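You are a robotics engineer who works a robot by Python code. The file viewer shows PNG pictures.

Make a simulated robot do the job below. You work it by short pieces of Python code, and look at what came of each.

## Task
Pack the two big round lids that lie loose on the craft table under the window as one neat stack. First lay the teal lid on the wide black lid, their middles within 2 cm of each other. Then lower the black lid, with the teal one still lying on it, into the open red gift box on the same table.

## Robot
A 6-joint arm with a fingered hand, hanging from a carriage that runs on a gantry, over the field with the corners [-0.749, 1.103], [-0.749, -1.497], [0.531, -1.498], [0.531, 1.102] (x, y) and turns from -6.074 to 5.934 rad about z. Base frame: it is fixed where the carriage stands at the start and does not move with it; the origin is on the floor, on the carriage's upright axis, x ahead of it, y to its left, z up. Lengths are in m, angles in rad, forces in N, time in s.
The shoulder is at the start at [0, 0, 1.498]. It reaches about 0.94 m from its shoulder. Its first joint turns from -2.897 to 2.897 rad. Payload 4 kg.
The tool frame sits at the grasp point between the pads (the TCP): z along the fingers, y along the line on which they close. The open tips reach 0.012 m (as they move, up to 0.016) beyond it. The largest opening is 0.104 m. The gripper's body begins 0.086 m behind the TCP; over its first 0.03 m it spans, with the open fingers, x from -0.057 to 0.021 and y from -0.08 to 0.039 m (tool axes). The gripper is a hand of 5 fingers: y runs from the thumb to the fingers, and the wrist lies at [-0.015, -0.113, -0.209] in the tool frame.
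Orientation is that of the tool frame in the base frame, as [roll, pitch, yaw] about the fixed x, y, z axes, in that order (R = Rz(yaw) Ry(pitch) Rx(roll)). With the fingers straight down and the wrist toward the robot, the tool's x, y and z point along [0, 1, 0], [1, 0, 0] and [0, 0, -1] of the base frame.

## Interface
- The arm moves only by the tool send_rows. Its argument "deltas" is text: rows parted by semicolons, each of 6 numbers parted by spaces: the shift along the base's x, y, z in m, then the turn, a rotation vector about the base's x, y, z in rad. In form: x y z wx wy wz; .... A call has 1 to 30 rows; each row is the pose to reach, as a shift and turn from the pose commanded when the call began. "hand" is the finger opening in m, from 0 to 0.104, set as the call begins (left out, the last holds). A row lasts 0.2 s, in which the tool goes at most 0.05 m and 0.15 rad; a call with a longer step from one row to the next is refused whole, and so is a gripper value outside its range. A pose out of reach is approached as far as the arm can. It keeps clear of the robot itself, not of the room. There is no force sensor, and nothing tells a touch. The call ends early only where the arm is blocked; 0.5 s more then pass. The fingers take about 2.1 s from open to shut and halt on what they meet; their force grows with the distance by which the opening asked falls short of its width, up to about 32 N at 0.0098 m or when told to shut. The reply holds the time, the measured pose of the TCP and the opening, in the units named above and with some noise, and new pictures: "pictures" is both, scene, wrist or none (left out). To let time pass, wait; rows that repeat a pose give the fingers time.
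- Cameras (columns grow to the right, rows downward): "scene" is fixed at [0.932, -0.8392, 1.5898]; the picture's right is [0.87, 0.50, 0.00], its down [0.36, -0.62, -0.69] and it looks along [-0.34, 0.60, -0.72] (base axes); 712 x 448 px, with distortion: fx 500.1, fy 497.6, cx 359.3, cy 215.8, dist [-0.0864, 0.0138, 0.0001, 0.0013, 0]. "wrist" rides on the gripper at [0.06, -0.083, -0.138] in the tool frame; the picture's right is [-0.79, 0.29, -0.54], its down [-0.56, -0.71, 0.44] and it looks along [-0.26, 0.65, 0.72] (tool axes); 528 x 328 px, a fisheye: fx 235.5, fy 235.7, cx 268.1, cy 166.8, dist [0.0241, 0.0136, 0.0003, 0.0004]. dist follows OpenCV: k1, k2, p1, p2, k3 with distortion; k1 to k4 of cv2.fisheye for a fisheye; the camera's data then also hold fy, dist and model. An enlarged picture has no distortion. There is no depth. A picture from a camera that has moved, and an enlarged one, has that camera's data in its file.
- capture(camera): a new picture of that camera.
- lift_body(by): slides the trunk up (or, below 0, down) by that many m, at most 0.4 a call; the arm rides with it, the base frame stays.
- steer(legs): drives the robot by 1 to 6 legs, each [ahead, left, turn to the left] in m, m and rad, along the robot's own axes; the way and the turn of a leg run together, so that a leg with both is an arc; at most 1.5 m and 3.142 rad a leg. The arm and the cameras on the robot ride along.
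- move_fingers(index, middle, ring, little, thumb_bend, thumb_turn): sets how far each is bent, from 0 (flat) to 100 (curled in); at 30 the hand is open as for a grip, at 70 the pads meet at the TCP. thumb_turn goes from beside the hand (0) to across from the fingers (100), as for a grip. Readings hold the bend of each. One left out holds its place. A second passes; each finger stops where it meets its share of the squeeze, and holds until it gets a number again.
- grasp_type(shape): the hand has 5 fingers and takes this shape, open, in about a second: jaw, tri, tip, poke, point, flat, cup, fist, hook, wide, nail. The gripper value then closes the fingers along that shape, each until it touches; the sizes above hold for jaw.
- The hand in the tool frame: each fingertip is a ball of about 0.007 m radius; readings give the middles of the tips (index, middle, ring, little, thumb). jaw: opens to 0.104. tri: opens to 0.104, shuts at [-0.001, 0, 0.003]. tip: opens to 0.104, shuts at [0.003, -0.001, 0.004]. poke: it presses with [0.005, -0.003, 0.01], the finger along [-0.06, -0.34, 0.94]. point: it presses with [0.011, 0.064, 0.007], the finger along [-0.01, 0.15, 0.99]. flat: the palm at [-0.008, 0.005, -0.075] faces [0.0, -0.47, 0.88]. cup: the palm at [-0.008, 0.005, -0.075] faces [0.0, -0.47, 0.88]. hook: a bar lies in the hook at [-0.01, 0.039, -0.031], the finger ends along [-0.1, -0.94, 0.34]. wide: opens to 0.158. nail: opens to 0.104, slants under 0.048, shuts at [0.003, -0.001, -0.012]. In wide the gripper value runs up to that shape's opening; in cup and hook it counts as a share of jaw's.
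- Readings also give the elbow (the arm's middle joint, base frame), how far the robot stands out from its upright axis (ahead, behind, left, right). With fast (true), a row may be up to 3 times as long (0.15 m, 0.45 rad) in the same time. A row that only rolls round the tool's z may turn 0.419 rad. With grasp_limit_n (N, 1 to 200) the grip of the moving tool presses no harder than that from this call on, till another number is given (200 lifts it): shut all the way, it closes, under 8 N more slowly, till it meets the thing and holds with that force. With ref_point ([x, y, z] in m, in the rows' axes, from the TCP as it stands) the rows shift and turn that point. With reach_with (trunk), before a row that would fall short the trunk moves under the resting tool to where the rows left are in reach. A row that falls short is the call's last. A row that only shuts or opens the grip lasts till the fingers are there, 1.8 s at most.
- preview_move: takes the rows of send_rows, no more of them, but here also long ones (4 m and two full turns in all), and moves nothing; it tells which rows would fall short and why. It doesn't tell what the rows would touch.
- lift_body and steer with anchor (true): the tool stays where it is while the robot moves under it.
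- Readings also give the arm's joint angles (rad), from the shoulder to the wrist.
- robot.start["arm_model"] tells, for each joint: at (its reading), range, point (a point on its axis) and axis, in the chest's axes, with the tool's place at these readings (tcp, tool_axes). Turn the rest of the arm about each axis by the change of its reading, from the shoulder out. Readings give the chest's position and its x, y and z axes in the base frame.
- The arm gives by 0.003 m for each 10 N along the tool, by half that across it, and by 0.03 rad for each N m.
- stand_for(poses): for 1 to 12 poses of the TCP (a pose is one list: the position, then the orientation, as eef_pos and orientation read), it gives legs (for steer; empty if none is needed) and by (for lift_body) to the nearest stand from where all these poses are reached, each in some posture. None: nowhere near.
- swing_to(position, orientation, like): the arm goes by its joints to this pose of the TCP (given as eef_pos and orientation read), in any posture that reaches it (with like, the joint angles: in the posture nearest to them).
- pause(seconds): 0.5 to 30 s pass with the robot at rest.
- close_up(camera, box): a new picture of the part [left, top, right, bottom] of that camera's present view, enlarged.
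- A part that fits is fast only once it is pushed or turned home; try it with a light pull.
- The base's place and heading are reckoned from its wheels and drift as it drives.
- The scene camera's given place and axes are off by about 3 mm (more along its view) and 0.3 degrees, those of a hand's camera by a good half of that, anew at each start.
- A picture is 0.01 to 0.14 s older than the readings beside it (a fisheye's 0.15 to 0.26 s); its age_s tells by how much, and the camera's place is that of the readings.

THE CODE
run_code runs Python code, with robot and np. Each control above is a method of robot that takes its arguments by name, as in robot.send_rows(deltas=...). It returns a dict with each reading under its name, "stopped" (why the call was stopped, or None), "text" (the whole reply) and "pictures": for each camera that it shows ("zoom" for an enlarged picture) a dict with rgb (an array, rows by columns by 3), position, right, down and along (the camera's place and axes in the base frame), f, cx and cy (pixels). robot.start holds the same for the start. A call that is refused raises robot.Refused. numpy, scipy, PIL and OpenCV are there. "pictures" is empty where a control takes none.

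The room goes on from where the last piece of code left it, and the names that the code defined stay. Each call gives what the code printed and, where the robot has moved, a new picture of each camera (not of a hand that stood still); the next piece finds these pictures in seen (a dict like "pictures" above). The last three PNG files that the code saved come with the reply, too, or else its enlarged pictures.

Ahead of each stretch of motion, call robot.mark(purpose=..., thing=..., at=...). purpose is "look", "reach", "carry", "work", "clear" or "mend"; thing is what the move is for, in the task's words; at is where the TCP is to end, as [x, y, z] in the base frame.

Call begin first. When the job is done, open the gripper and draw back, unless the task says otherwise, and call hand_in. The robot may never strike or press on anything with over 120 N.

Request:
begin()

```text
The code runs in /workdir/runs/start0.
time: 0.0
eef_pos: [0.4433, -0.3309, 1.0192]
orientation: [3.14, -0.002, 1.57]
grip_width: 0.1036
shape: jaw
bend: [30.0, 30.0, 30.0, 30.0, 30.0, 98.0]
fingertips: [[0.0107, 0.0578, 0.0032], [-0.0095, 0.0592, 0.0045], [-0.0308, 0.0587, 0.0005], [-0.0552, 0.0549, -0.018], [-0.0004, -0.0588, 0.002]]
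joint angles: [0.972, 0.503, 0.0, 1.372, -1.401, -1.042, 0.511]
elbow: [0.1224, -0.1769, 1.1865]
trunk travel left (down, up): [-0.528, 0.07]
robot x, y, heading: [0.0034, -0.0001, 0.0]
stands out: [0.519, 0.098, 0.098, 0.439]
chest position: [0.0009, -0.0004, 1.4967]
chest axes: [[1.0, 0.0, 0.0], [0.0, 1.0, 0.0], [0.0, 0.0, 1.0]]
at 0 s; pictures: scene, wrist
```

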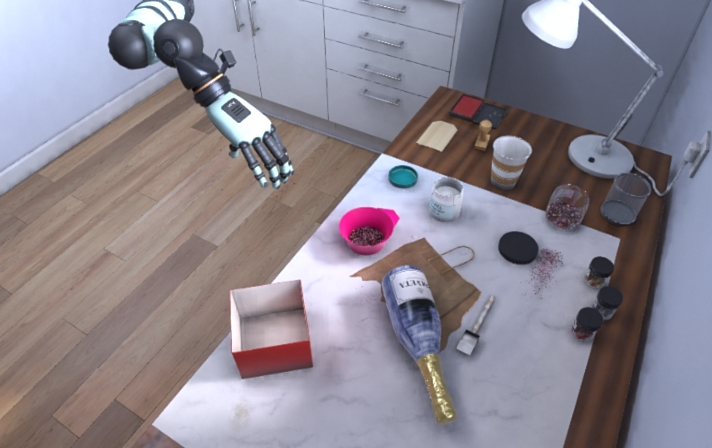

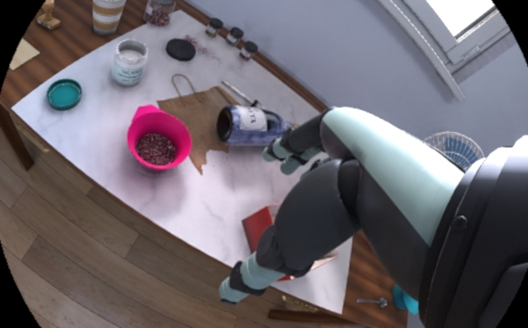

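```python
import numpy as np, cv2
from PIL import Image
print(robot.start.keys())
for k,v in robot.start.items():
    if k not in('pictures','text'): print(k,v)
for c,p in robot.start['pictures'].items():
    print(c,{k:v for k,v in p.items() if k!='rgb'})
Z={}
for n,b in dict(teal=[370,150,490,226],black=[470,205,590,281],box=[200,265,380,380]).items():
    r=robot.close_up(camera='scene',box=b)
    Z[n]=r['pictures']['zoom']
    print({k:v for k,v in Z[n].items() if k!='rgb'},Z[n]['rgb'].shape)
```

```text
dict_keys(['stopped', 'text', 'time', 'eef_pos', 'orientation', 'grip_width', 'shape', 'bend', 'fingertips', 'joint angles', 'elbow', 'trunk travel left (down, up)', 'robot x, y, heading', 'stands out', 'chest position', 'chest axes', 'pictures', 'arm_model'])
stopped None
time 0.0
eef_pos [0.4433, -0.3309, 1.0192]
orientation [3.14, -0.002, 1.57]
grip_width 0.1036
shape jaw
bend [30.0, 30.0, 30.0, 30.0, 30.0, 98.0]
fingertips [[0.0107, 0.0578, 0.0032], [-0.0095, 0.0592, 0.0045], [-0.0308, 0.0587, 0.0005], [-0.0552, 0.0549, -0.018], [-0.0004, -0.0588, 0.002]]
joint angles [0.972, 0.503, 0.0, 1.372, -1.401, -1.042, 0.511]
elbow [0.1224, -0.1769, 1.1865]
trunk travel left (down, up) [-0.528, 0.07]
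robot x, y, heading [0.0034, -0.0001, 0.0]
stands out [0.519, 0.098, 0.098, 0.439]
chest position [0.0009, -0.0004, 1.4967]
chest axes [[1.0, 0.0, 0.0], [0.0, 1.0, 0.0], [0.0, 0.0, 1.0]]
arm_model {'at': [0.97197, 0.50231, 0.0, 1.372, -1.40098, -1.04249, 0.51121], 'range': [[-2.86234, 2.86234], [-1.15192, 2.16421], [0.0, 0.0], [0.03491, 2.56563], [-1.46608, 1.46608], [-2.00713, 2.00713], [-3.00197, 3.00197]], 'point': [[0.0, 0.0, 0.1028], [0.0, 0.0, 0.0], [0.0306, -0.0449, -0.0988], [0.1206, -0.1767, -0.3114], [0.2592, -0.3798, -0.2737], [0.3299, -0.3468, -0.2697], [0.372, -0.3468, -0.3256]], 'axis': [[0.0, 0.0, -1.0], [-0.826, -0.5637, 0.0], [0.0, 0.0, 0.0], [-0.826, -0.5637, 0.0], [0.1685, -0.2469, -0.9543], [0.3906, -0.8722, 0.2946], [0.6017, -0.0003, -0.7987]], 'slides': [False, False, False, False, False, False, False], 'tcp': [0.4433, -0.3319, -0.479], 'tool_axes': [[0.0002, 1.0, -0.0002], [1.0, -0.0002, -0.0001], [-0.0001, -0.0002, -1.0]]}
scene {'position': array([ 0.932 , -0.8392,  1.5898]), 'right': array([0.8685, 0.4958, 0.    ]), 'down': array([ 0.3565, -0.6244, -0.695 ]), 'along': array([-0.3446,  0.6036, -0.719 ]), 'f': 500.1, 'cx': 359.3, 'cy': 215.8, 'fy': 497.6, 'dist': array([-0.0864,  0.0138,  0.0001,  0.0013,  0.    ]), 'model': 'radial', 'age_s': 0.022}
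wrist {'position': array([ 0.3589, -0.2707,  1.1566]), 'right': array([ 0.2886, -0.788 ,  0.5439]), 'down': array([-0.7051, -0.5592, -0.4361]), 'along': array([ 0.6477, -0.2576, -0.7171]), 'f': 235.5, 'cx': 268.1, 'cy': 166.8, 'fy': 235.7, 'dist': array([0.0241, 0.0136, 0.0003, 0.0004]), 'model': 'fisheye', 'age_s': 0.183}
{'position': array([ 0.932 , -0.8392,  1.5898]), 'right': array([0.8685, 0.4958, 0.    ]), 'down': array([ 0.3565, -0.6244, -0.695 ]), 'along': array([-0.3446,  0.6036, -0.719 ]), 'f': 2921.3, 'cx': -59.4, 'cy': 388.7, 'age_s': 0.022} (449, 712, 3)
{'position': array([ 0.932 , -0.8392,  1.5898]), 'right': array([0.8685, 0.4958, 0.    ]), 'down': array([ 0.3565, -0.6244, -0.695 ]), 'along': array([-0.3446,  0.6036, -0.719 ]), 'f': 2875.9, 'cx': -639.0, 'cy': 64.2, 'age_s': 0.022} (449, 712, 3)
{'position': array([ 0.932 , -0.8392,  1.5898]), 'right': array([0.8685, 0.4958, 0.    ]), 'down': array([ 0.3565, -0.6244, -0.695 ]), 'along': array([-0.3446,  0.6036, -0.719 ]), 'f': 1890.2, 'cx': 623.8, 'cy': -187.0, 'age_s': 0.022} (449, 712, 3)
at 0 s; pictures: 002_zoom.png, 003_zoom.png, 004_zoom.png
```

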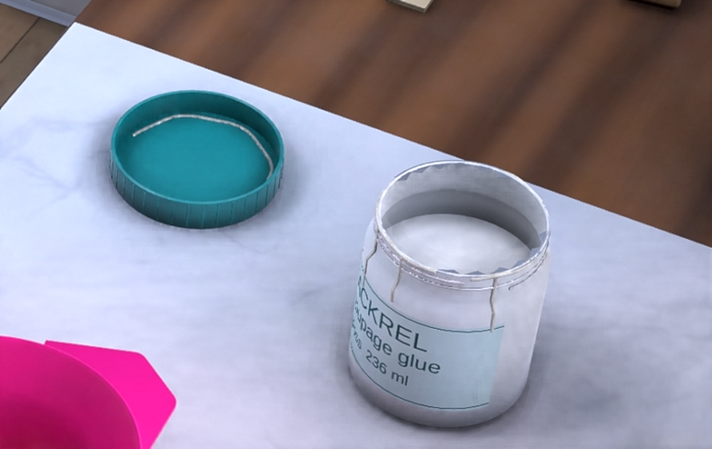

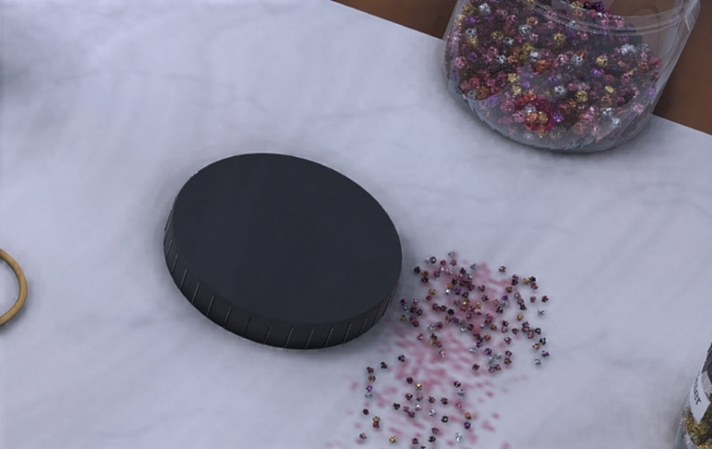

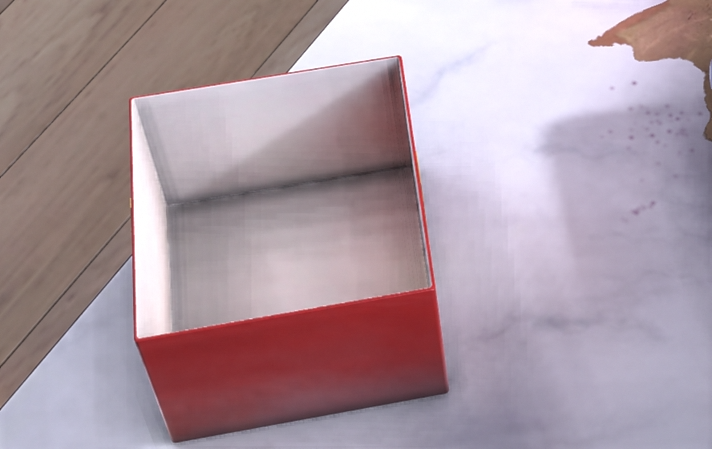

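```python
W={}
for n,b in dict(teal=[5,55,135,135],black=[100,15,230,95],box=[220,190,390,325]).items():
    r=robot.close_up(camera='wrist',box=b)
    W[n]=r['pictures']['zoom']
    print({k:v for k,v in W[n].items() if k!='rgb'},W[n]['rgb'].shape)
```

```text
{'position': array([ 0.3589, -0.2707,  1.1566]), 'right': array([ 0.2886, -0.788 ,  0.5439]), 'down': array([-0.7051, -0.5592, -0.4361]), 'along': array([ 0.6477, -0.2576, -0.7171]), 'f': 264.8, 'cx': 567.7, 'cy': 567.7, 'age_s': 0.183} (528, 528, 3)
{'position': array([ 0.3589, -0.2707,  1.1566]), 'right': array([ 0.2886, -0.788 ,  0.5439]), 'down': array([-0.7051, -0.5592, -0.4361]), 'along': array([ 0.6477, -0.2576, -0.7171]), 'f': 635.0, 'cx': 634.7, 'cy': 650.6, 'age_s': 0.183} (528, 528, 3)
{'position': array([ 0.3589, -0.2707,  1.1566]), 'right': array([ 0.2886, -0.788 ,  0.5439]), 'down': array([-0.7051, -0.5592, -0.4361]), 'along': array([ 0.6477, -0.2576, -0.7171]), 'f': 582.0, 'cx': 140.2, 'cy': -16.4, 'age_s': 0.183} (528, 528, 3)
at 0 s; pictures: 005_zoom.png, 006_zoom.png, 007_zoom.png
```

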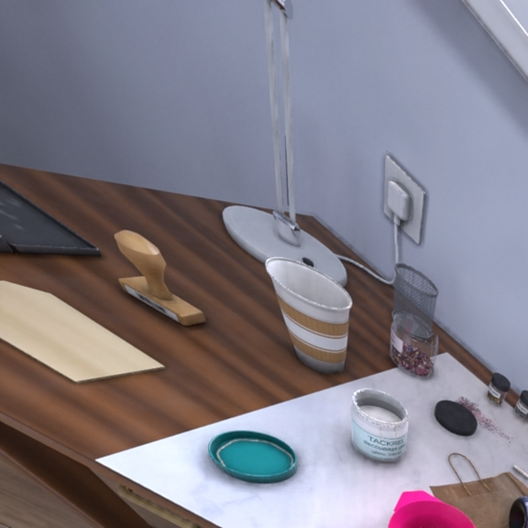

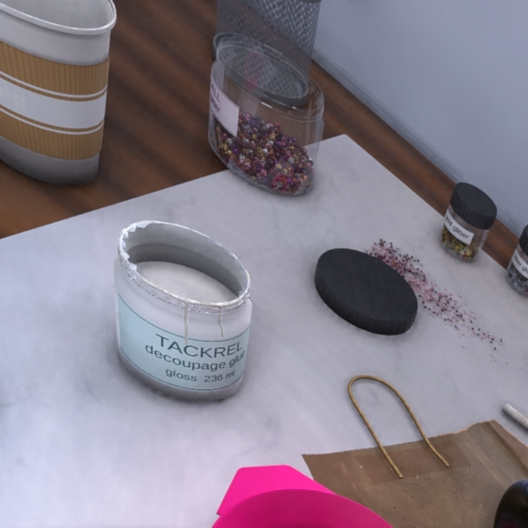

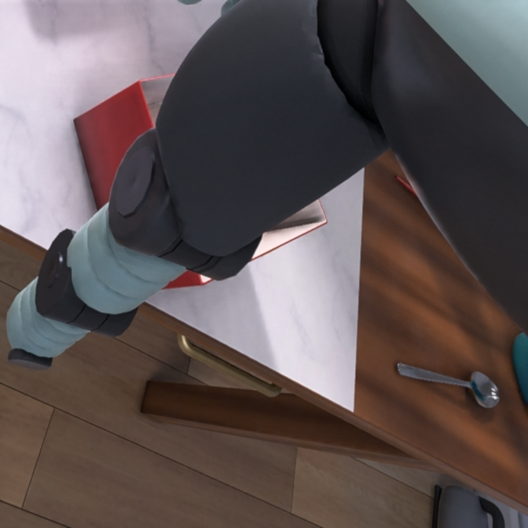

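```python
def ray(c,u,v):
    if 'dist' in c and c.get('dist') is not None:
        K=np.array([[c['f'],0,c['cx']],[0,c.get('fy',c['f']),c['cy']],[0,0,1.]])
        pt=np.array([[[u,v]]],float)
        if c['model']=='fisheye': x,y=cv2.fisheye.undistortPoints(pt,K,np.array(c['dist'],float))[0,0]
        else: x,y=cv2.undistortPoints(pt,K,np.array(c['dist'],float))[0,0]
    else:
        x,y=(u-c['cx'])/c['f'],(v-c['cy'])/c['f']
    d=x*c['right']+y*c['down']+c['along']
    return np.array(c['position']),d/np.linalg.norm(d)
def onz(c,u,v,z):
    o,d=ray(c,u,v); return o+d*(z-o[2])/d[2]
def tri(*obs):
    A=np.zeros((3,3));b=np.zeros(3);rs=[ray(*o) for o in obs]
    for o,d in rs:
        M=np.eye(3)-np.outer(d,d);A+=M;b+=M@o
    p=np.linalg.solve(A,b)
    return p.round(4),[round(float(np.linalg.norm(np.cross(p-o,d))),4) for o,d in rs]
def proj(c,P):
    P=np.atleast_2d(P)-c['position']
    Q=np.stack([P@c['right'],P@c['down'],P@c['along']],1)
    if c.get('dist') is not None:
        K=np.array([[c['f'],0,c['cx']],[0,c.get('fy',c['f']),c['cy']],[0,0,1.]])
        if c['model']=='fisheye': return cv2.fisheye.projectPoints(Q[None],np.zeros(3),np.zeros(3),K,np.array(c['dist'],float))[0][0]
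        return cv2.projectPoints(Q,np.zeros(3),np.zeros(3),K,np.array(c['dist'],float))[0][:,0]
    return Q[:,:2]/Q[:,2:]*c['f']+[c['cx'],c['cy']]
S0=robot.start['pictures']['scene'];W0=robot.start['pictures']['wrist']
print('mat corner',tri((Z['teal'],75,22),(W['teal'],96,460)))
print('mat corner2',tri((S0,620,238),(W['black'],344,134)))
print('mat corner3',tri((S0,152,424),(W['box'],354,411)))
print('box top',tri((Z['box'],401,56),(W['box'],74,119)),tri((Z['box'],433,288),(W['box'],139,81)),tri((Z['box'],136,340),(W['box'],327,222)))
print('teal',tri((Z['teal'],197,146),(W['teal'],253,452)))
print('black',tri((Z['black'],287,240),(W['black'],369,286)))
for n,b in dict(teal=[380,160,426,194],black=[492,226,546,270],tab=[330,90,700,350]).items():
    Z[n+'2']=robot.close_up(camera='scene',box=b)['pictures']['zoom']
```

```text
mat corner (array([0.4703, 0.0932, 0.7554]), [0.001, 0.001])
mat corner2 (array([1.0823, 0.0998, 0.7504]), [0.0003, 0.0003])
mat corner3 (array([ 0.4714, -0.7377,  0.7505]), [0.0028, 0.0028])
box top (array([ 0.5408, -0.3887,  0.8039]), [0.0019, 0.0019]) (array([ 0.6192, -0.4579,  0.7539]), [0.0128, 0.0128]) (array([ 0.5517, -0.5918,  0.8457]), [0.0028, 0.0028])
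teal (array([0.5611, 0.0331, 0.7673]), [0.0021, 0.0021])
black (array([ 0.8854, -0.0496,  0.7629]), [0.0017, 0.0017])
at 0 s; pictures: 008_zoom.png, 009_zoom.png, 010_zoom.png
```

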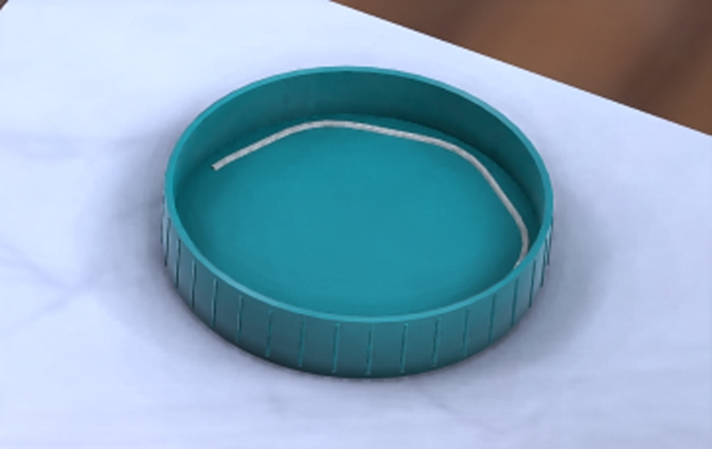

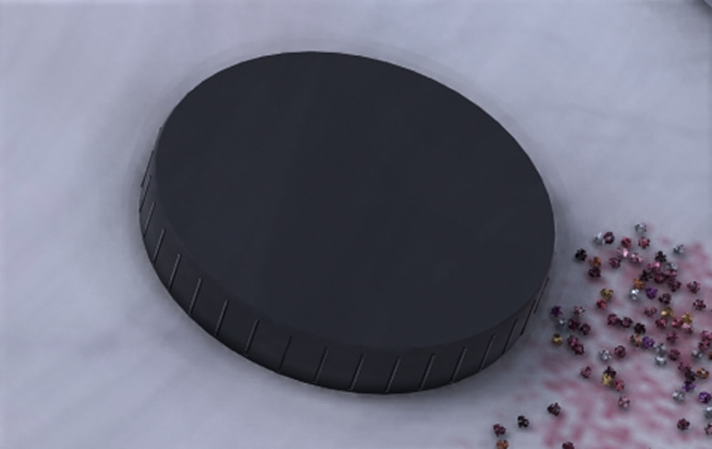

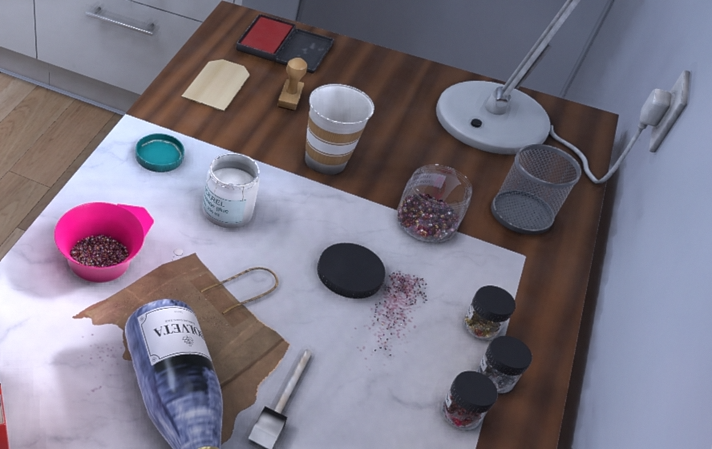

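```python
from scipy.optimize import least_squares
TZ=0.751
def fitc(c,pts,z):
    P=np.array([onz(c,u,v,z)[:2] for u,v in pts])
    r=least_squares(lambda q:np.linalg.norm(P-q[:2],axis=1)-q[2],[*P.mean(0),0.03])
    return r.x.round(4),np.abs(r.fun).max().round(4)
tt=[(165,190),(346,66),(553,208),(365,322),(220,103),(480,98),(220,278),(500,289)]
tb=[(365,378),(270,358),(466,357),(195,308),(530,305)]
bt=[(155,165),(312,51),(554,235),(390,352),(200,85),(450,88),(520,160),(230,290),(505,325)]
bb=[(385,394),(275,367),(190,306),(470,374),(530,320),(145,240)]
print('teal bottom',fitc(Z['teal2'],tb,TZ))
for h in(.012,.014,.016,.018):print(h,fitc(Z['teal2'],tt,TZ+h))
print('black bottom',fitc(Z['black2'],bb,TZ))
for h in(.012,.014,.016,.018):print(h,fitc(Z['black2'],bt,TZ+h))
c=Z['box']
print('box bottom',onz(c,174,442,TZ),onz(c,448,392,TZ),onz(c,168,205,TZ+.002))
for h in(.08,.09,.1,.11):print(h,[onz(c,u,v,TZ+h)[:2].round(4) for u,v in[(135,340),(434,288),(401,56),(131,99)]])
c=Z['teal']
print('glue base',fitc(c,[(350,375),(380,412),(445,428),(500,413),(527,380)],TZ))
for h in(.07,.08,.09):print(h,fitc(c,[(376,215),(455,160),(550,228),(470,282),(400,175),(520,180)],TZ+h))
c=Z['tab2']
for n,(u,v,h) in dict(beadjar=(428,220,0),cup=(325,160,0),bowl=(100,255,0),bowltop=(100,228,.06),jar1=(485,325,0),jar2=(498,378,0),jar3=(465,412,0),lamp=(495,120,.01),mesh=(522,212,0),bottle=(165,320,.05)).items(): print(n,onz(c,u,v,TZ+h).round(3))
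print('lampshade',[onz(S0,550,25,z).round(3) for z in(1.1,1.2,1.3)])
for n,b in dict(lamp=[480,0,712,200],all=[200,100,560,440]).items():
    Z[n]=robot.close_up(camera='scene',box=b)['pictures']['zoom']
Z['box2']=robot.close_up(camera='wrist',box=[60,0,300,150])['pictures']['zoom']
```

```text
teal bottom (array([0.5614, 0.032 , 0.0355]), np.float64(0.0003))
0.012 (array([0.5598, 0.035 , 0.0369]), np.float64(0.0005))
0.014 (array([0.5607, 0.0328, 0.0368]), np.float64(0.0005))
0.016 (array([0.5616, 0.0307, 0.0367]), np.float64(0.0005))
0.018 (array([0.5625, 0.0286, 0.0366]), np.float64(0.0005))
black bottom (array([ 0.885 , -0.0517,  0.0425]), np.float64(0.0008))
0.012 (array([ 0.8843, -0.0506,  0.0422]), np.float64(0.0018))
0.014 (array([ 0.8844, -0.0525,  0.0421]), np.float64(0.0018))
0.016 (array([ 0.8845, -0.0544,  0.042 ]), np.float64(0.0018))
0.018 (array([ 0.8847, -0.0563,  0.0419]), np.float64(0.0018))
box bottom [ 0.55011217 -0.59395598  0.751     ] [ 0.64741004 -0.50956009  0.751     ] [ 0.46655113 -0.49546481  0.753     ]
0.08 [array([ 0.5415, -0.5887]), array([ 0.6414, -0.5022]), array([ 0.5554, -0.4028]), array([ 0.4559, -0.4895])]
0.09 [array([ 0.5466, -0.592 ]), array([ 0.6452, -0.5066]), array([ 0.5604, -0.4086]), array([ 0.4622, -0.4941])]
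0.1 [array([ 0.5517, -0.5953]), array([ 0.6491, -0.5111]), array([ 0.5654, -0.4143]), array([ 0.4685, -0.4987])]
0.11 [array([ 0.5569, -0.5986]), array([ 0.6529, -0.5155]), array([ 0.5703, -0.4201]), array([ 0.4747, -0.5033])]
glue base (array([ 0.6959, -0.0235,  0.0364]), np.float64(0.0009))
0.07 (array([ 0.6943, -0.0143,  0.0341]), np.float64(0.0008))
0.08 (array([ 0.6974, -0.025 ,  0.0337]), np.float64(0.0008))
0.09 (array([ 0.7005, -0.0357,  0.0332]), np.float64(0.0008))
beadjar [0.951 0.099 0.751]
cup [0.783 0.149 0.751]
bowl [ 0.58  -0.189  0.751]
bowltop [ 0.582 -0.195  0.811]
jar1 [ 1.058 -0.051  0.751]
jar2 [ 1.088 -0.124  0.751]
jar3 [ 1.063 -0.191  0.751]
lamp [0.989 0.362 0.761]
mesh [1.063 0.181 0.751]
bottle [ 0.718 -0.279  0.801]
lampshade [array([0.772, 0.306, 1.1  ]), array([0.805, 0.072, 1.2  ]), array([ 0.837, -0.162,  1.3  ])]
at 0 s; pictures: 011_zoom.png, 012_zoom.png, 013_zoom.png
```

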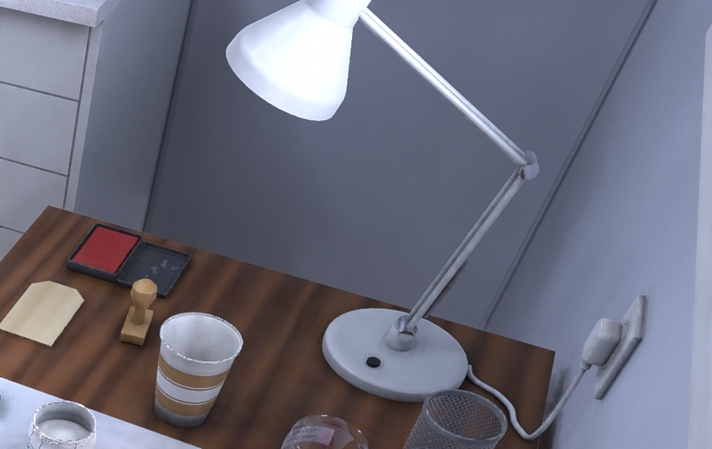

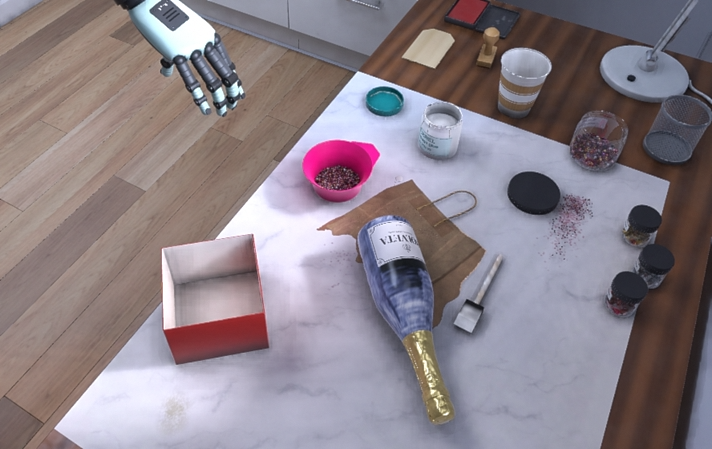

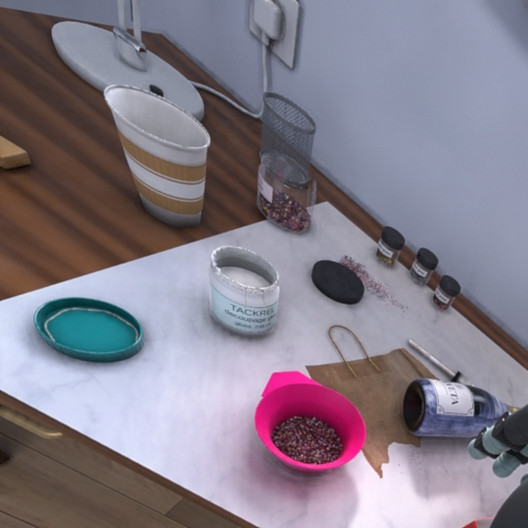

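```python
print('lamp elbow',tri((Z['lamp'],530,165),(W['teal'],283,5)))
print('lamp foot',tri((Z['lamp'],403,325),(W['teal'],285,220)))
Z['hand']=robot.close_up(camera='scene',box=[170,70,360,195])['pictures']['zoom']
Z['arm']=robot.close_up(camera='scene',box=[80,0,400,200])['pictures']['zoom']
W['hand']=robot.close_up(camera='wrist',box=[200,80,450,320])['pictures']['zoom']
o=[3.1416,0,1.5]
for ps in ([[0.561,0.032,0.763]],[[0.885,-0.052,0.763]],[[0.557,-0.503,0.765],[0.557,-0.503,0.9]],[[0.561,0.032,0.763],[0.885,-0.052,0.763],[0.885,-0.052,0.88],[0.557,-0.503,0.765],[0.557,-0.503,0.9]]):
    r=robot.stand_for(poses=[p+o for p in ps]); print(r['text'])
```

```text
lamp elbow (array([1.0303, 0.3816, 1.022 ]), [0.0032, 0.0032])
lamp foot (array([0.9796, 0.3755, 0.8005]), [0.0005, 0.0005])
legs: []
by: -0.2
legs: [[0.225, 0.0, 0.0]]
by: -0.4
legs: [[0.15, -0.3, 0.0]]
by: -0.1
legs: None
by: None
at 0 s; pictures: scene, wrist, 014_zoom.png, 015_zoom.png, 016_zoom.png
```

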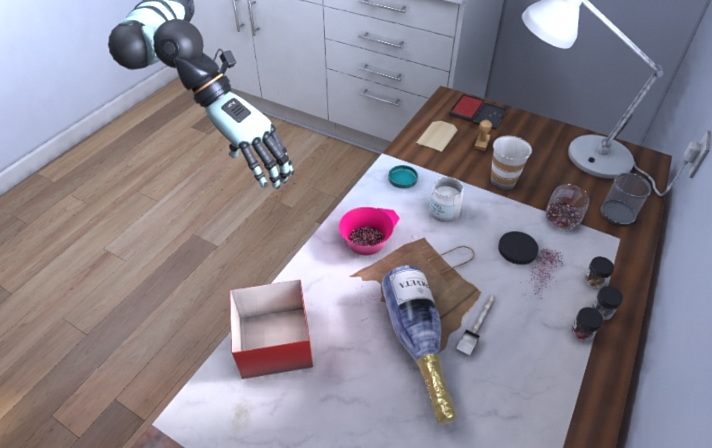

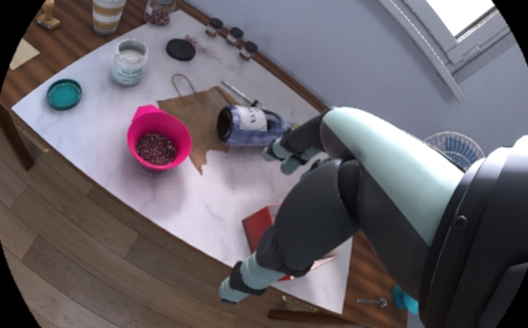

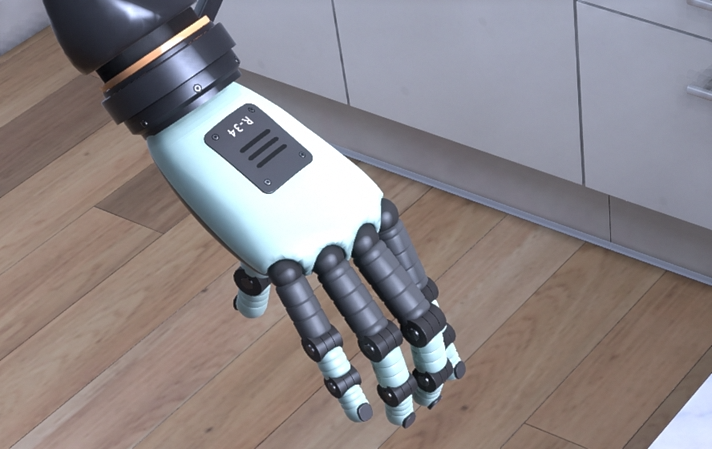

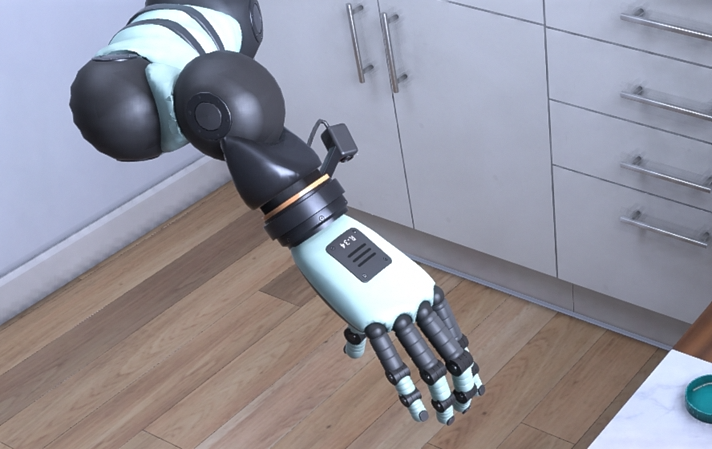

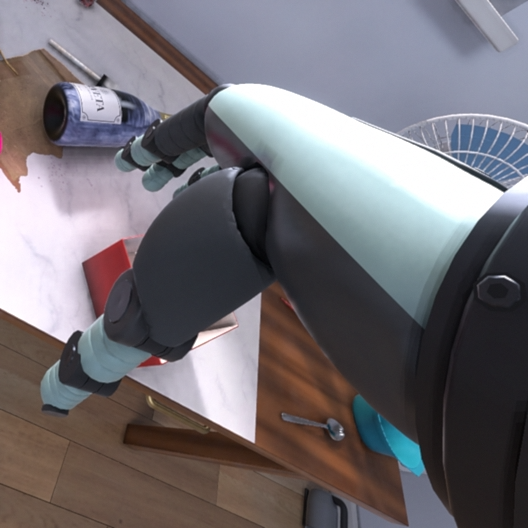

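```python
from scipy.spatial.transform import Rotation as Rot
def Rof(o): return Rot.from_euler('xyz',o).as_matrix()
st=robot.start; p0=np.array(st['eef_pos']);R0=Rof(st['orientation'])
c=Z['hand']
for t in st['fingertips']: print(t,proj(c,p0+R0@np.array(t)).round(0),proj(W['hand'],p0+R0@np.array(t)).round(0))
def ontoolx(c,u,v,x,p=p0,R=R0):
    o,d=ray(c,u,v);o=R.T@(o-p);d=R.T@d
    return (o+d*(x-o[0])/d[0]).round(4)
for n,x,pts in [('little',-.051,[(286,271),(322,343),(343,384),(358,408)]),('ring',-.030,[(330,260),(379,342),(395,391),(401,416)]),('mid',-.0095,[(367,238),(423,327),(432,377),(428,398)]),('idx',.0107,[(388,210),(428,290),(446,335),(453,368)])]:
    print(n,[ontoolx(c,u,v,x) for u,v in pts])
print('thumb',[ontoolx(W['hand'],u,v,0) for u,v in [(58,396),(88,372),(150,320),(230,220)]])
AM=st['arm_model'];q0=np.array(AM['at']);PT=np.array(AM['point']);AX=np.array(AM['axis']);RNG=np.array(AM['range'])
Rt0=np.array(AM['tool_axes']).T
IDX=[0,1,3,4,5,6]
def fk(q,all=False):
    R=np.eye(3);t=np.zeros(3);pts=[]
    for i in IDX:
        pts.append(R@PT[i]+t)
        Ri=Rot.from_rotvec(AX[i]/np.linalg.norm(AX[i])*(q[i]-q0[i])).as_matrix()
        t=R@(PT[i]-Ri@PT[i])+t;R=R@Ri
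    p=R@np.array(AM['tcp'])+t
    return (p,R@Rt0,pts) if all else (p,R@Rt0)
def ik(p,R,qs,chest,head=0):
    H=Rot.from_euler('z',head).as_matrix()
    pl=H.T@(np.array(p)-chest);Rl=H.T@R
    def f(x):
        q=np.zeros(7);q[IDX]=x;a,b=fk(q)
        return np.r_[a-pl,0.3*Rot.from_matrix(b@Rl.T).as_rotvec()]
    r=least_squares(f,np.clip(np.array(qs)[IDX],RNG[IDX,0]+1e-4,RNG[IDX,1]-1e-4),bounds=(RNG[IDX,0],RNG[IDX,1]))
    q=np.zeros(7);q[IDX]=r.x
    return q,np.linalg.norm(r.fun)
def marg(q): return np.minimum(q-RNG[:,0],RNG[:,1]-q)[IDX]
print(fk(q0,True))
```

```text
[0.0107, 0.0578, 0.0032] [[459. 364.]] [[129. 159.]]
[-0.0095, 0.0592, 0.0045] [[438. 390.]] [[155. 178.]]
[-0.0308, 0.0587, 0.0005] [[410. 409.]] [[187. 196.]]
[-0.0552, 0.0549, -0.018] [[368. 408.]] [[239. 211.]]
[-0.0004, -0.0588, 0.002] [[262. 302.]] [[ 67. 387.]]
little [array([-0.051 ,  0.0158, -0.081 ]), array([-0.051 ,  0.0291, -0.044 ]), array([-0.051 ,  0.0374, -0.0222]), array([-0.051 ,  0.0441, -0.0098])]
ring [array([-0.03  ,  0.0235, -0.0761]), array([-0.03  ,  0.045 , -0.0359]), array([-0.03  ,  0.0499, -0.007 ]), array([-0.03  ,  0.0511,  0.0089])]
mid [array([-0.0095,  0.0295, -0.0775]), array([-0.0095,  0.0556, -0.0346]), array([-0.0095,  0.0567, -0.0033]), array([-0.0095,  0.0521,  0.0126])]
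idx [array([ 0.0107,  0.027 , -0.0798]), array([ 0.0107,  0.0446, -0.0388]), array([ 0.0107,  0.0521, -0.0135]), array([0.0107, 0.0537, 0.0074])]
thumb [array([ 0.    , -0.062 ,  0.0058]), array([ 0.    , -0.0544, -0.0119]), array([ 0.    , -0.0403, -0.0423]), array([ 0.    , -0.0135, -0.0719])]
(array([ 0.4433, -0.3319, -0.479 ]), array([[ 2.e-04,  1.e+00, -1.e-04],
       [ 1.e+00, -2.e-04, -2.e-04],
       [-2.e-04, -1.e-04, -1.e+00]]), [array([0.    , 0.    , 0.1028]), array([0., 0., 0.]), array([ 0.1206, -0.1767, -0.3114]), array([ 0.2592, -0.3798, -0.2737]), array([ 0.3299, -0.3468, -0.2697]), array([ 0.372 , -0.3468, -0.3256])])
at 0 s; pictures: none, as the robot has not moved
```

```python
def Rh(deg): return Rof([np.pi,0,np.pi/2+np.radians(deg)])
TE=np.array([0.561,0.032,0]);BL=np.array([0.885,-0.052,0]);BX=np.array([0.557,-0.503,0])
def best(p,heads,chest):
    out=[]
    for h in heads:
        az=np.arctan2(p[1]-chest[1],p[0]-chest[0])
        q,e=ik(p,Rh(h),[-az,0.5,0,1.0,0,-0.5,0],chest)
        out.append((marg(q).min() if e<1e-3 else -e,h,q))
    return max(out,key=lambda a:a[0])
res=[]
for cx in(0.1,0.2,0.3,0.4):
  for cy in(-0.1,-0.2,-0.3,-0.4):
    for dz in(-0.1,-0.2,-0.3):
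        ch=np.array([cx,cy,1.498+dz])
        b=best(BL+[0,0,.763],[np.degrees(np.arctan2(BL[1]-cy,BL[0]-cx))],ch)
        if b[0]<0: continue
        t=best(TE+[0,0,.763],[np.degrees(np.arctan2(TE[1]-cy,TE[0]-cx))],ch)
        x=best(BX+[0,0,.765],[-4,-94],ch);x2=best(BX+[0,0,.9],[x[1]],ch)
        print(cx,cy,dz,'black %.2f teal %.2f box %.2f %.2f'%(b[0],t[0],x[0],x2[0]),x[1],b[2].round(2),x[2].round(2))
```

```text
0.2 -0.1 -0.2 black 0.90 teal 0.50 box 0.18 -0.06 -4 [-0.04  0.62  0.    0.93 -0.03 -0.91 -0.  ] [ 1.19  0.46  0.    1.24 -1.29 -0.97  0.2 ]
0.2 -0.1 -0.3 black 0.80 teal 0.25 box -0.04 -0.12 -4 [-0.04  0.63  0.    1.23 -0.06 -1.21  0.03] [ 1.17  0.53  0.    1.38 -1.47 -1.    0.49]
0.2 -0.2 -0.2 black 0.79 teal 0.60 box 0.06 -0.08 -4 [-0.18  0.68  0.    0.82 -0.03 -0.86 -0.  ] [ 1.1   0.24  0.    1.6  -1.41 -1.02  0.45]
0.2 -0.2 -0.3 black 0.83 teal 0.37 box -0.06 -0.04 -4 [-0.18  0.68  0.    1.15 -0.05 -1.18  0.02] [ 1.06  0.25  0.    1.8  -1.47 -1.05  0.64]
0.2 -0.3 -0.2 black 0.48 teal 0.78 box 0.10 -0.08 -4 [-0.32  0.85  0.    0.51 -0.02 -0.71 -0.01] [ 0.95  0.04  0.    1.87 -1.36 -1.08  0.56]
0.2 -0.3 -0.3 black 0.92 teal 0.51 box -0.06 -0.03 -4 [-0.32  0.77  0.    0.96 -0.04 -1.09  0.01] [ 0.91  0.05  0.    2.09 -1.47 -1.12  0.79]
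0.2 -0.4 -0.3 black 0.54 teal 0.59 box 0.24 -0.02 -4 [-0.44  0.97  0.    0.57 -0.02 -0.9  -0.  ] [ 0.18 -0.07  0.    2.33  0.99 -1.65 -1.07]
0.3 -0.1 -0.1 black 1.06 teal 0.64 box 0.59 -0.01 -94 [-0.05  0.33  0.    1.1  -0.03 -0.78 -0.01] [ 0.7   0.13  0.    1.38  0.88 -0.89  0.08]
0.3 -0.1 -0.2 black 0.90 teal 0.32 box 0.09 -0.07 -94 [-0.04  0.3   0.    1.45 -0.05 -1.11  0.02] [ 0.66  0.21  0.    1.65  1.38 -1.03 -0.47]
0.3 -0.1 -0.3 black 0.62 teal 0.04 box -0.05 -0.03 -94 [-0.01  0.37  0.    1.67 -0.24 -1.39  0.18] [ 0.7   0.22  0.    1.85  1.47 -1.08 -0.69]
0.3 -0.2 -0.1 black 0.98 teal 0.73 box 0.28 -0.05 -94 [-0.21  0.39  0.    1.01 -0.03 -0.75 -0.01] [ 0.41 -0.02  0.    1.55  1.18 -0.91  0.05]
0.3 -0.2 -0.2 black 0.92 teal 0.42 box -0.03 -0.10 -94 [-0.21  0.35  0.    1.38 -0.05 -1.08  0.01] [ 0.44  0.    0.    1.84  1.47 -0.98 -0.37]
0.3 -0.2 -0.3 black 0.64 teal 0.16 box -0.09 -0.06 -94 [-0.19  0.4   0.    1.61 -0.17 -1.37  0.12] [ 0.51 -0.03  0.    2.1   1.47 -1.02 -0.53]
0.3 -0.3 -0.1 black 0.77 teal 0.89 box 0.32 -0.05 -4 [-0.37  0.51  0.    0.8  -0.02 -0.67 -0.01] [ 1.26 -0.19  0.    1.72 -1.14 -0.91 -0.05]
0.3 -0.3 -0.2 black 0.98 teal 0.59 box -0.03 -0.10 -4 [-0.37  0.45  0.    1.23 -0.04 -1.03  0.01] [ 1.24 -0.16  0.    2.02 -1.47 -0.99  0.4 ]
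0.3 -0.3 -0.3 black 0.69 teal 0.35 box -0.08 -0.06 -4 [-0.36  0.49  0.    1.48 -0.11 -1.32  0.07] [ 1.15 -0.21  0.    2.29 -1.47 -1.04  0.58]
0.3 -0.4 -0.2 black 0.94 teal 0.82 box -0.00 -0.02 -4 [-0.51  0.6   0.    0.97 -0.03 -0.93  0.  ] [ 1.1  -0.34  0.    2.23 -1.47 -1.03  0.53]
0.3 -0.4 -0.3 black 0.78 teal 0.52 box 0.01 -0.08 -4 [-0.5   0.61  0.    1.26 -0.06 -1.23  0.03] [ 0.25 -0.29  0.    2.55  1.15 -1.69 -1.29]
0.4 -0.1 -0.1 black 1.08 teal 0.46 box 0.79 -0.01 -94 [-0.05  0.04  0.    1.49 -0.05 -0.88 -0.  ] [ 0.94 -0.06  0.    1.6   0.68 -0.9   0.03]
0.4 -0.1 -0.2 black 0.77 teal 0.21 box 0.24 0.17 -94 [-0.04  0.04  0.    1.8  -0.1  -1.19  0.04] [ 0.86  0.02  0.    1.87  1.22 -1.11 -0.52]
0.4 -0.1 -0.3 black 0.51 teal -0.03 box -0.05 -0.02 -94 [-0.15  0.14  0.    2.02  0.47 -1.5  -0.42] [ 0.9   0.08  0.    2.07  1.47 -1.17 -0.87]
0.4 -0.2 -0.1 black 1.14 teal 0.62 box 0.50 -0.03 -94 [-0.25  0.09  0.    1.42 -0.04 -0.87 -0.  ] [ 0.63 -0.25  0.    1.78  0.96 -0.9   0.06]
0.4 -0.2 -0.2 black 0.83 teal 0.30 box -0.01 0.07 -94 [-0.24  0.09  0.    1.74 -0.09 -1.18  0.04] [ 0.59 -0.18  0.    2.07  1.47 -1.03 -0.52]
0.4 -0.2 -0.3 black 0.51 teal 0.02 box -0.07 -0.05 -94 [-0.42  0.24  0.    1.92  0.95 -1.48 -0.85] [ 0.69 -0.21  0.    2.33  1.47 -1.09 -0.69]
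0.4 -0.3 -0.1 black 1.17 teal 0.77 box 0.01 -0.06 -94 [-0.43  0.2   0.    1.28 -0.04 -0.84 -0.01] [ 0.07 -0.35  0.    1.84  1.46 -0.92  0.13]
0.4 -0.3 -0.2 black 0.86 teal 0.46 box -0.04 -0.03 -94 [-0.43  0.19  0.    1.61 -0.07 -1.15  0.03] [ 0.26 -0.42  0.    2.19  1.47 -0.97 -0.18]
0.4 -0.3 -0.3 black 0.58 teal 0.21 box -0.09 -0.11 -94 [-0.32  0.3   0.    1.8  -0.7  -1.43  0.57] [ 0.4  -0.48  0.    2.49  1.47 -1.03 -0.41]
0.4 -0.4 -0.1 black 1.01 teal 1.00 box -0.01 -0.06 -4 [-0.59  0.37  0.    1.05 -0.03 -0.77 -0.01] [ 1.8  -0.52  0.    1.92 -1.47 -0.95 -0.32]
0.4 -0.4 -0.2 black 0.91 teal 0.69 box -0.05 -0.06 -4 [-0.58  0.33  0.    1.41 -0.05 -1.09  0.01] [ 1.51 -0.59  0.    2.29 -1.47 -0.99  0.09]
0.4 -0.4 -0.3 black 0.63 teal 0.47 box -0.09 -0.14 -4 [-0.56  0.39  0.    1.64 -0.2  -1.38  0.14] [ 1.32 -0.63  0.    2.57 -1.47 -1.04  0.36]
at 0 s; pictures: none, as the robot has not moved
```

```python
robot.mark(purpose='reach',thing='teal lid',at=[0.561,0.032,0.765])
r=robot.grasp_type(shape='tri');print(r['text'])
Z['hand2']=robot.close_up(camera='scene',box=[200,105,330,195])['pictures']['zoom']
W['hand2']=robot.close_up(camera='wrist',box=[200,100,400,320])['pictures']['zoom']
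```

```text
time: 0.9
eef_pos: [0.4433, -0.3309, 1.0193]
orientation: [3.14, -0.002, 1.57]
grip_width: 0.1039
shape: tri
bend: [30.0, 30.0, 92.0, 92.0, 30.0, 98.0]
fingertips: [[0.0107, 0.0578, 0.0032], [-0.0095, 0.0592, 0.0045], [-0.0254, -0.0071, -0.0501], [-0.0419, -0.011, -0.0546], [-0.0004, -0.0588, 0.002]]
joint angles: [0.972, 0.503, 0.0, 1.372, -1.401, -1.042, 0.511]
elbow: [0.1224, -0.1769, 1.1865]
trunk travel left (down, up): [-0.528, 0.07]
robot x, y, heading: [0.0034, -0.0001, 0.0]
stands out: [0.519, 0.098, 0.098, 0.439]
chest position: [0.0009, -0.0004, 1.4967]
chest axes: [[1.0, 0.0, 0.0], [0.0, 1.0, 0.0], [0.0, 0.0, 1.0]]
at 1 s; pictures: scene, wrist, 023_zoom.png, 024_zoom.png
```

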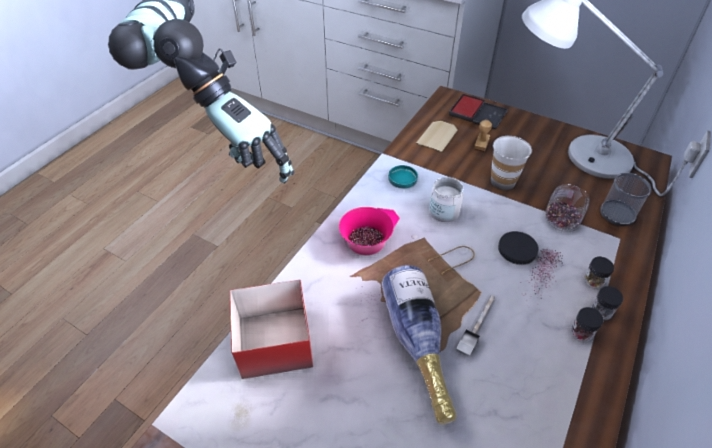

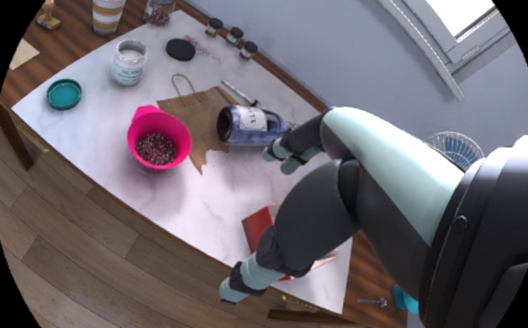

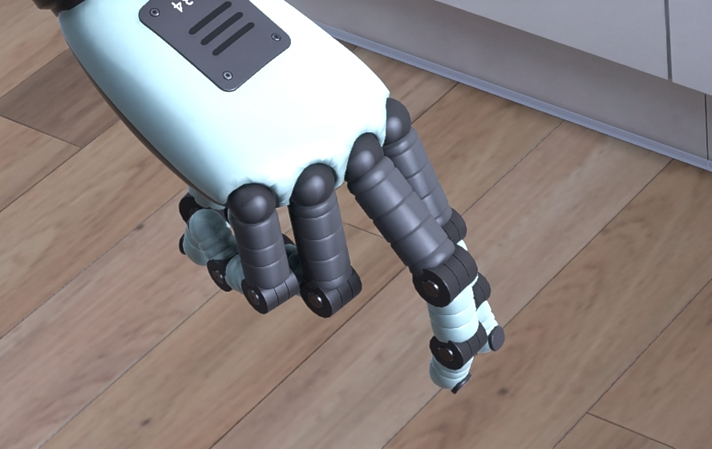

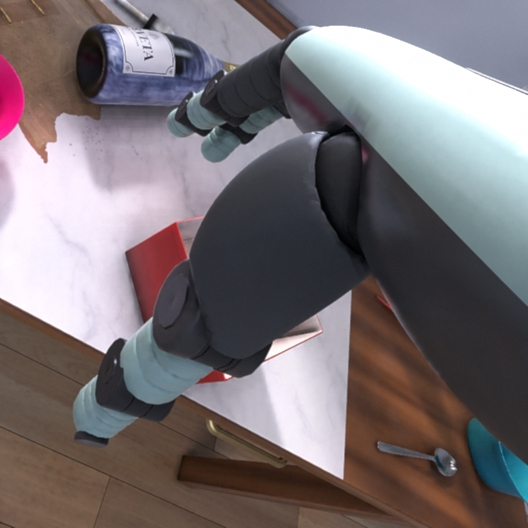

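```python
for ah in (0.5,0.56,0.62):
  for zz in (-0.40,-0.45,-0.5,-0.55,-0.6,-0.65):
    q,e=ik([ah,0.03,zz],Rh(0),[0,0.4,0,1.3,0,-1,0],np.zeros(3));print(ah,zz,q.round(2),round(e,4),marg(q).min().round(2))
q=q0.copy()
for s in np.linspace(0,1,11):
    p=p0+(np.array([0.555,0.032,0.99])-p0)*s
    q,e=ik(p,Rh(0),q,np.array([0,0,1.498]));print(p.round(3),q.round(2),round(e,4))
```

```text
0.5 -0.4 [-0.01  0.2   0.    2.04 -0.16 -1.59  0.17] 0.0 0.41
0.5 -0.45 [-0.2   0.2   0.    1.91  0.95 -1.42 -0.78] 0.0 0.52
0.5 -0.5 [-0.07  0.09  0.    1.84  0.15 -1.29 -0.09] 0.0 0.72
0.5 -0.55 [-0.05  0.07  0.    1.72  0.08 -1.14 -0.03] 0.0 0.85
0.5 -0.6 [-0.05  0.06  0.    1.57  0.05 -0.99 -0.01] 0.0 1.0
0.5 -0.65 [-0.05  0.08  0.    1.39  0.04 -0.83  0.01] 0.0 1.17
0.56 -0.4 [ 0.02  0.34  0.    1.83 -0.34 -1.53  0.32] 0.0 0.48
0.56 -0.45 [-0.08  0.28  0.    1.75  0.25 -1.38 -0.18] 0.0 0.63
0.56 -0.5 [-0.05  0.24  0.    1.64  0.09 -1.24 -0.05] 0.0 0.77
0.56 -0.55 [-0.04  0.23  0.    1.51  0.06 -1.09 -0.02] 0.0 0.91
0.56 -0.6 [-0.04  0.23  0.    1.35  0.04 -0.94 -0.  ] 0.0 1.07
0.56 -0.65 [-0.04  0.26  0.    1.16  0.03 -0.77  0.01] 0.0 1.12
0.62 -0.4 [-0.09  0.49  0.    1.59  0.38 -1.43 -0.3 ] 0.0 0.58
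0.62 -0.45 [-0.05  0.43  0.    1.51  0.1  -1.3  -0.06] 0.0 0.71
0.62 -0.5 [-0.04  0.41  0.    1.4   0.06 -1.16 -0.02] 0.0 0.85
0.62 -0.55 [-0.04  0.4   0.    1.26  0.04 -1.01 -0.01] 0.0 0.99
0.62 -0.6 [-0.03  0.42  0.    1.08  0.03 -0.85  0.  ] 0.0 1.04
0.62 -0.65 [-0.03  0.47  0.    0.83  0.03 -0.65  0.01] 0.0 0.79
[ 0.443 -0.331  1.019] [ 0.97  0.5   0.    1.38 -1.4  -1.04  0.52] 0.0
[ 0.454 -0.295  1.016] [ 0.9   0.45  0.    1.46 -1.39 -1.07  0.57] 0.0
[ 0.466 -0.258  1.013] [ 0.83  0.4   0.    1.53 -1.35 -1.1   0.6 ] 0.0
[ 0.477 -0.222  1.01 ] [ 0.75  0.35  0.    1.59 -1.28 -1.13  0.62] 0.0
[ 0.488 -0.186  1.008] [ 0.66  0.31  0.    1.64 -1.19 -1.16  0.6 ] 0.0
[ 0.499 -0.149  1.005] [ 0.57  0.27  0.    1.68 -1.06 -1.19  0.55] 0.0
[ 0.51  -0.113  1.002] [ 0.46  0.23  0.    1.7  -0.88 -1.22  0.47] 0.0
[ 0.521 -0.077  0.999] [ 0.33  0.2   0.    1.72 -0.65 -1.24  0.35] 0.0
[ 0.533 -0.041  0.996] [ 0.2   0.19  0.    1.71 -0.39 -1.25  0.21] 0.0
[ 0.544 -0.004  0.993] [ 0.07  0.2   0.    1.69 -0.12 -1.24  0.06] 0.0
[0.555 0.032 0.99 ] [-0.06  0.23  0.    1.64  0.1  -1.22 -0.05] 0.0
at 1 s; pictures: none, as the robot has not moved
```

```python
cur=dict(r)
def pose(): return np.array(cur['eef_pos']),Rof(cur['orientation'])
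def show(r):
    global cur
    cur=dict(r)
    for k in('stopped','time','eef_pos','orientation','grip_width','bend','fingertips','joint angles','robot x, y, heading','chest position'): print(k,r.get(k))
def rows_path(pts,vmax=0.045,acc=0.015,rot=None):
    """pts: shifts from the present pose; smooth speed profile along the polyline"""
    P=np.vstack([np.zeros(3)]+[np.array(p,float) for p in pts])
    s=np.r_[0,np.cumsum(np.linalg.norm(np.diff(P,axis=0),axis=1))];L=s[-1]
    for n in range(1,31):
        v=np.array([min(vmax,acc*(i+1),acc*(n-i)) for i in range(n)])
        if v.sum()>=L and (rot is None or np.linalg.norm(rot)*v.max()/v.sum()<0.14):break
    f=np.cumsum(v)/v.sum()
    out=[]
    for a in f:
        p=[np.interp(a*L,s,P[:,k]) for k in range(3)]
        w=np.zeros(3) if rot is None else np.array(rot)*a
        out.append(' '.join('%.5f'%x for x in [*p,*w]))
    return '; '.join(out)
def go(abs_pts,R=None,vmax=0.045,acc=0.015,**kw):
    p,Rc=pose()
    rot=None if R is None else Rot.from_matrix(R@Rc.T).as_rotvec()
    r=robot.send_rows(deltas=rows_path([np.array(a)-p for a in abs_pts],vmax,acc,rot),**kw);show(r);return r
LOG=[]
def snap():
    s=robot.capture(camera='scene');w=robot.capture(camera='wrist')
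    LOG.append(dict(cur=dict(cur),scene=s['pictures']['scene'],wrist=w['pictures']['wrist']));return LOG[-1]
def zoom(cam,P,half,asp=None):
    c=LOG[-1][cam];u,v=proj(c,np.array(P))[0];H,Wd=c['rgb'].shape[:2]
    hv=half*(0.63 if cam=='scene' else 1)
    b=[max(0,u-half),max(0,v-hv),min(Wd,u+half),min(H,v+hv)]
    return robot.close_up(camera=cam,box=[int(round(x)) for x in b])['pictures']['zoom']
go([[0.556,0.032,0.975]],hand=0.094)
show(robot.lift_body(by=-0.11))
snap()
p,R=pose()
A1=dict(w=zoom('wrist',[0.561,0.032,0.76],45),w2=zoom('wrist',[0.80,-0.03,0.77],50),s=zoom('scene',p+[0,0,-0.02],90))
```

```text
stopped None
time 3.5
eef_pos [0.5553, 0.0314, 0.9746]
orientation [-3.141, -0.002, 1.57]
grip_width 0.0946
bend [35.0, 34.0, 95.0, 96.0, 34.0, 98.0]
fingertips [[0.0099, 0.0505, 0.0059], [-0.0102, 0.0543, 0.0035], [-0.0262, -0.0073, -0.0563], [-0.0417, -0.0107, -0.0626], [-0.0001, -0.0554, 0.0025]]
joint angles [-0.051, 0.223, 0.0, 1.597, 0.08, -1.176, -0.035]
robot x, y, heading [0.0034, -0.0001, 0.0]
chest position [0.0009, -0.0003, 1.4967]
stopped None
time 5.4
eef_pos [0.5559, 0.0306, 0.865]
orientation [3.14, -0.002, 1.57]
grip_width 0.0946
bend [35.0, 34.0, 95.0, 96.0, 34.0, 98.0]
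fingertips [[0.0099, 0.0505, 0.0059], [-0.0102, 0.0543, 0.0035], [-0.0262, -0.0073, -0.0563], [-0.0417, -0.0107, -0.0626], [-0.0001, -0.0554, 0.0025]]
joint angles [-0.051, 0.223, 0.0, 1.599, 0.08, -1.176, -0.033]
robot x, y, heading [0.0034, -0.0001, 0.0]
chest position [-0.0001, -0.0003, 1.3872]
at 5 s; pictures: scene, wrist, 030_zoom.png, 031_zoom.png, 032_zoom.png
```

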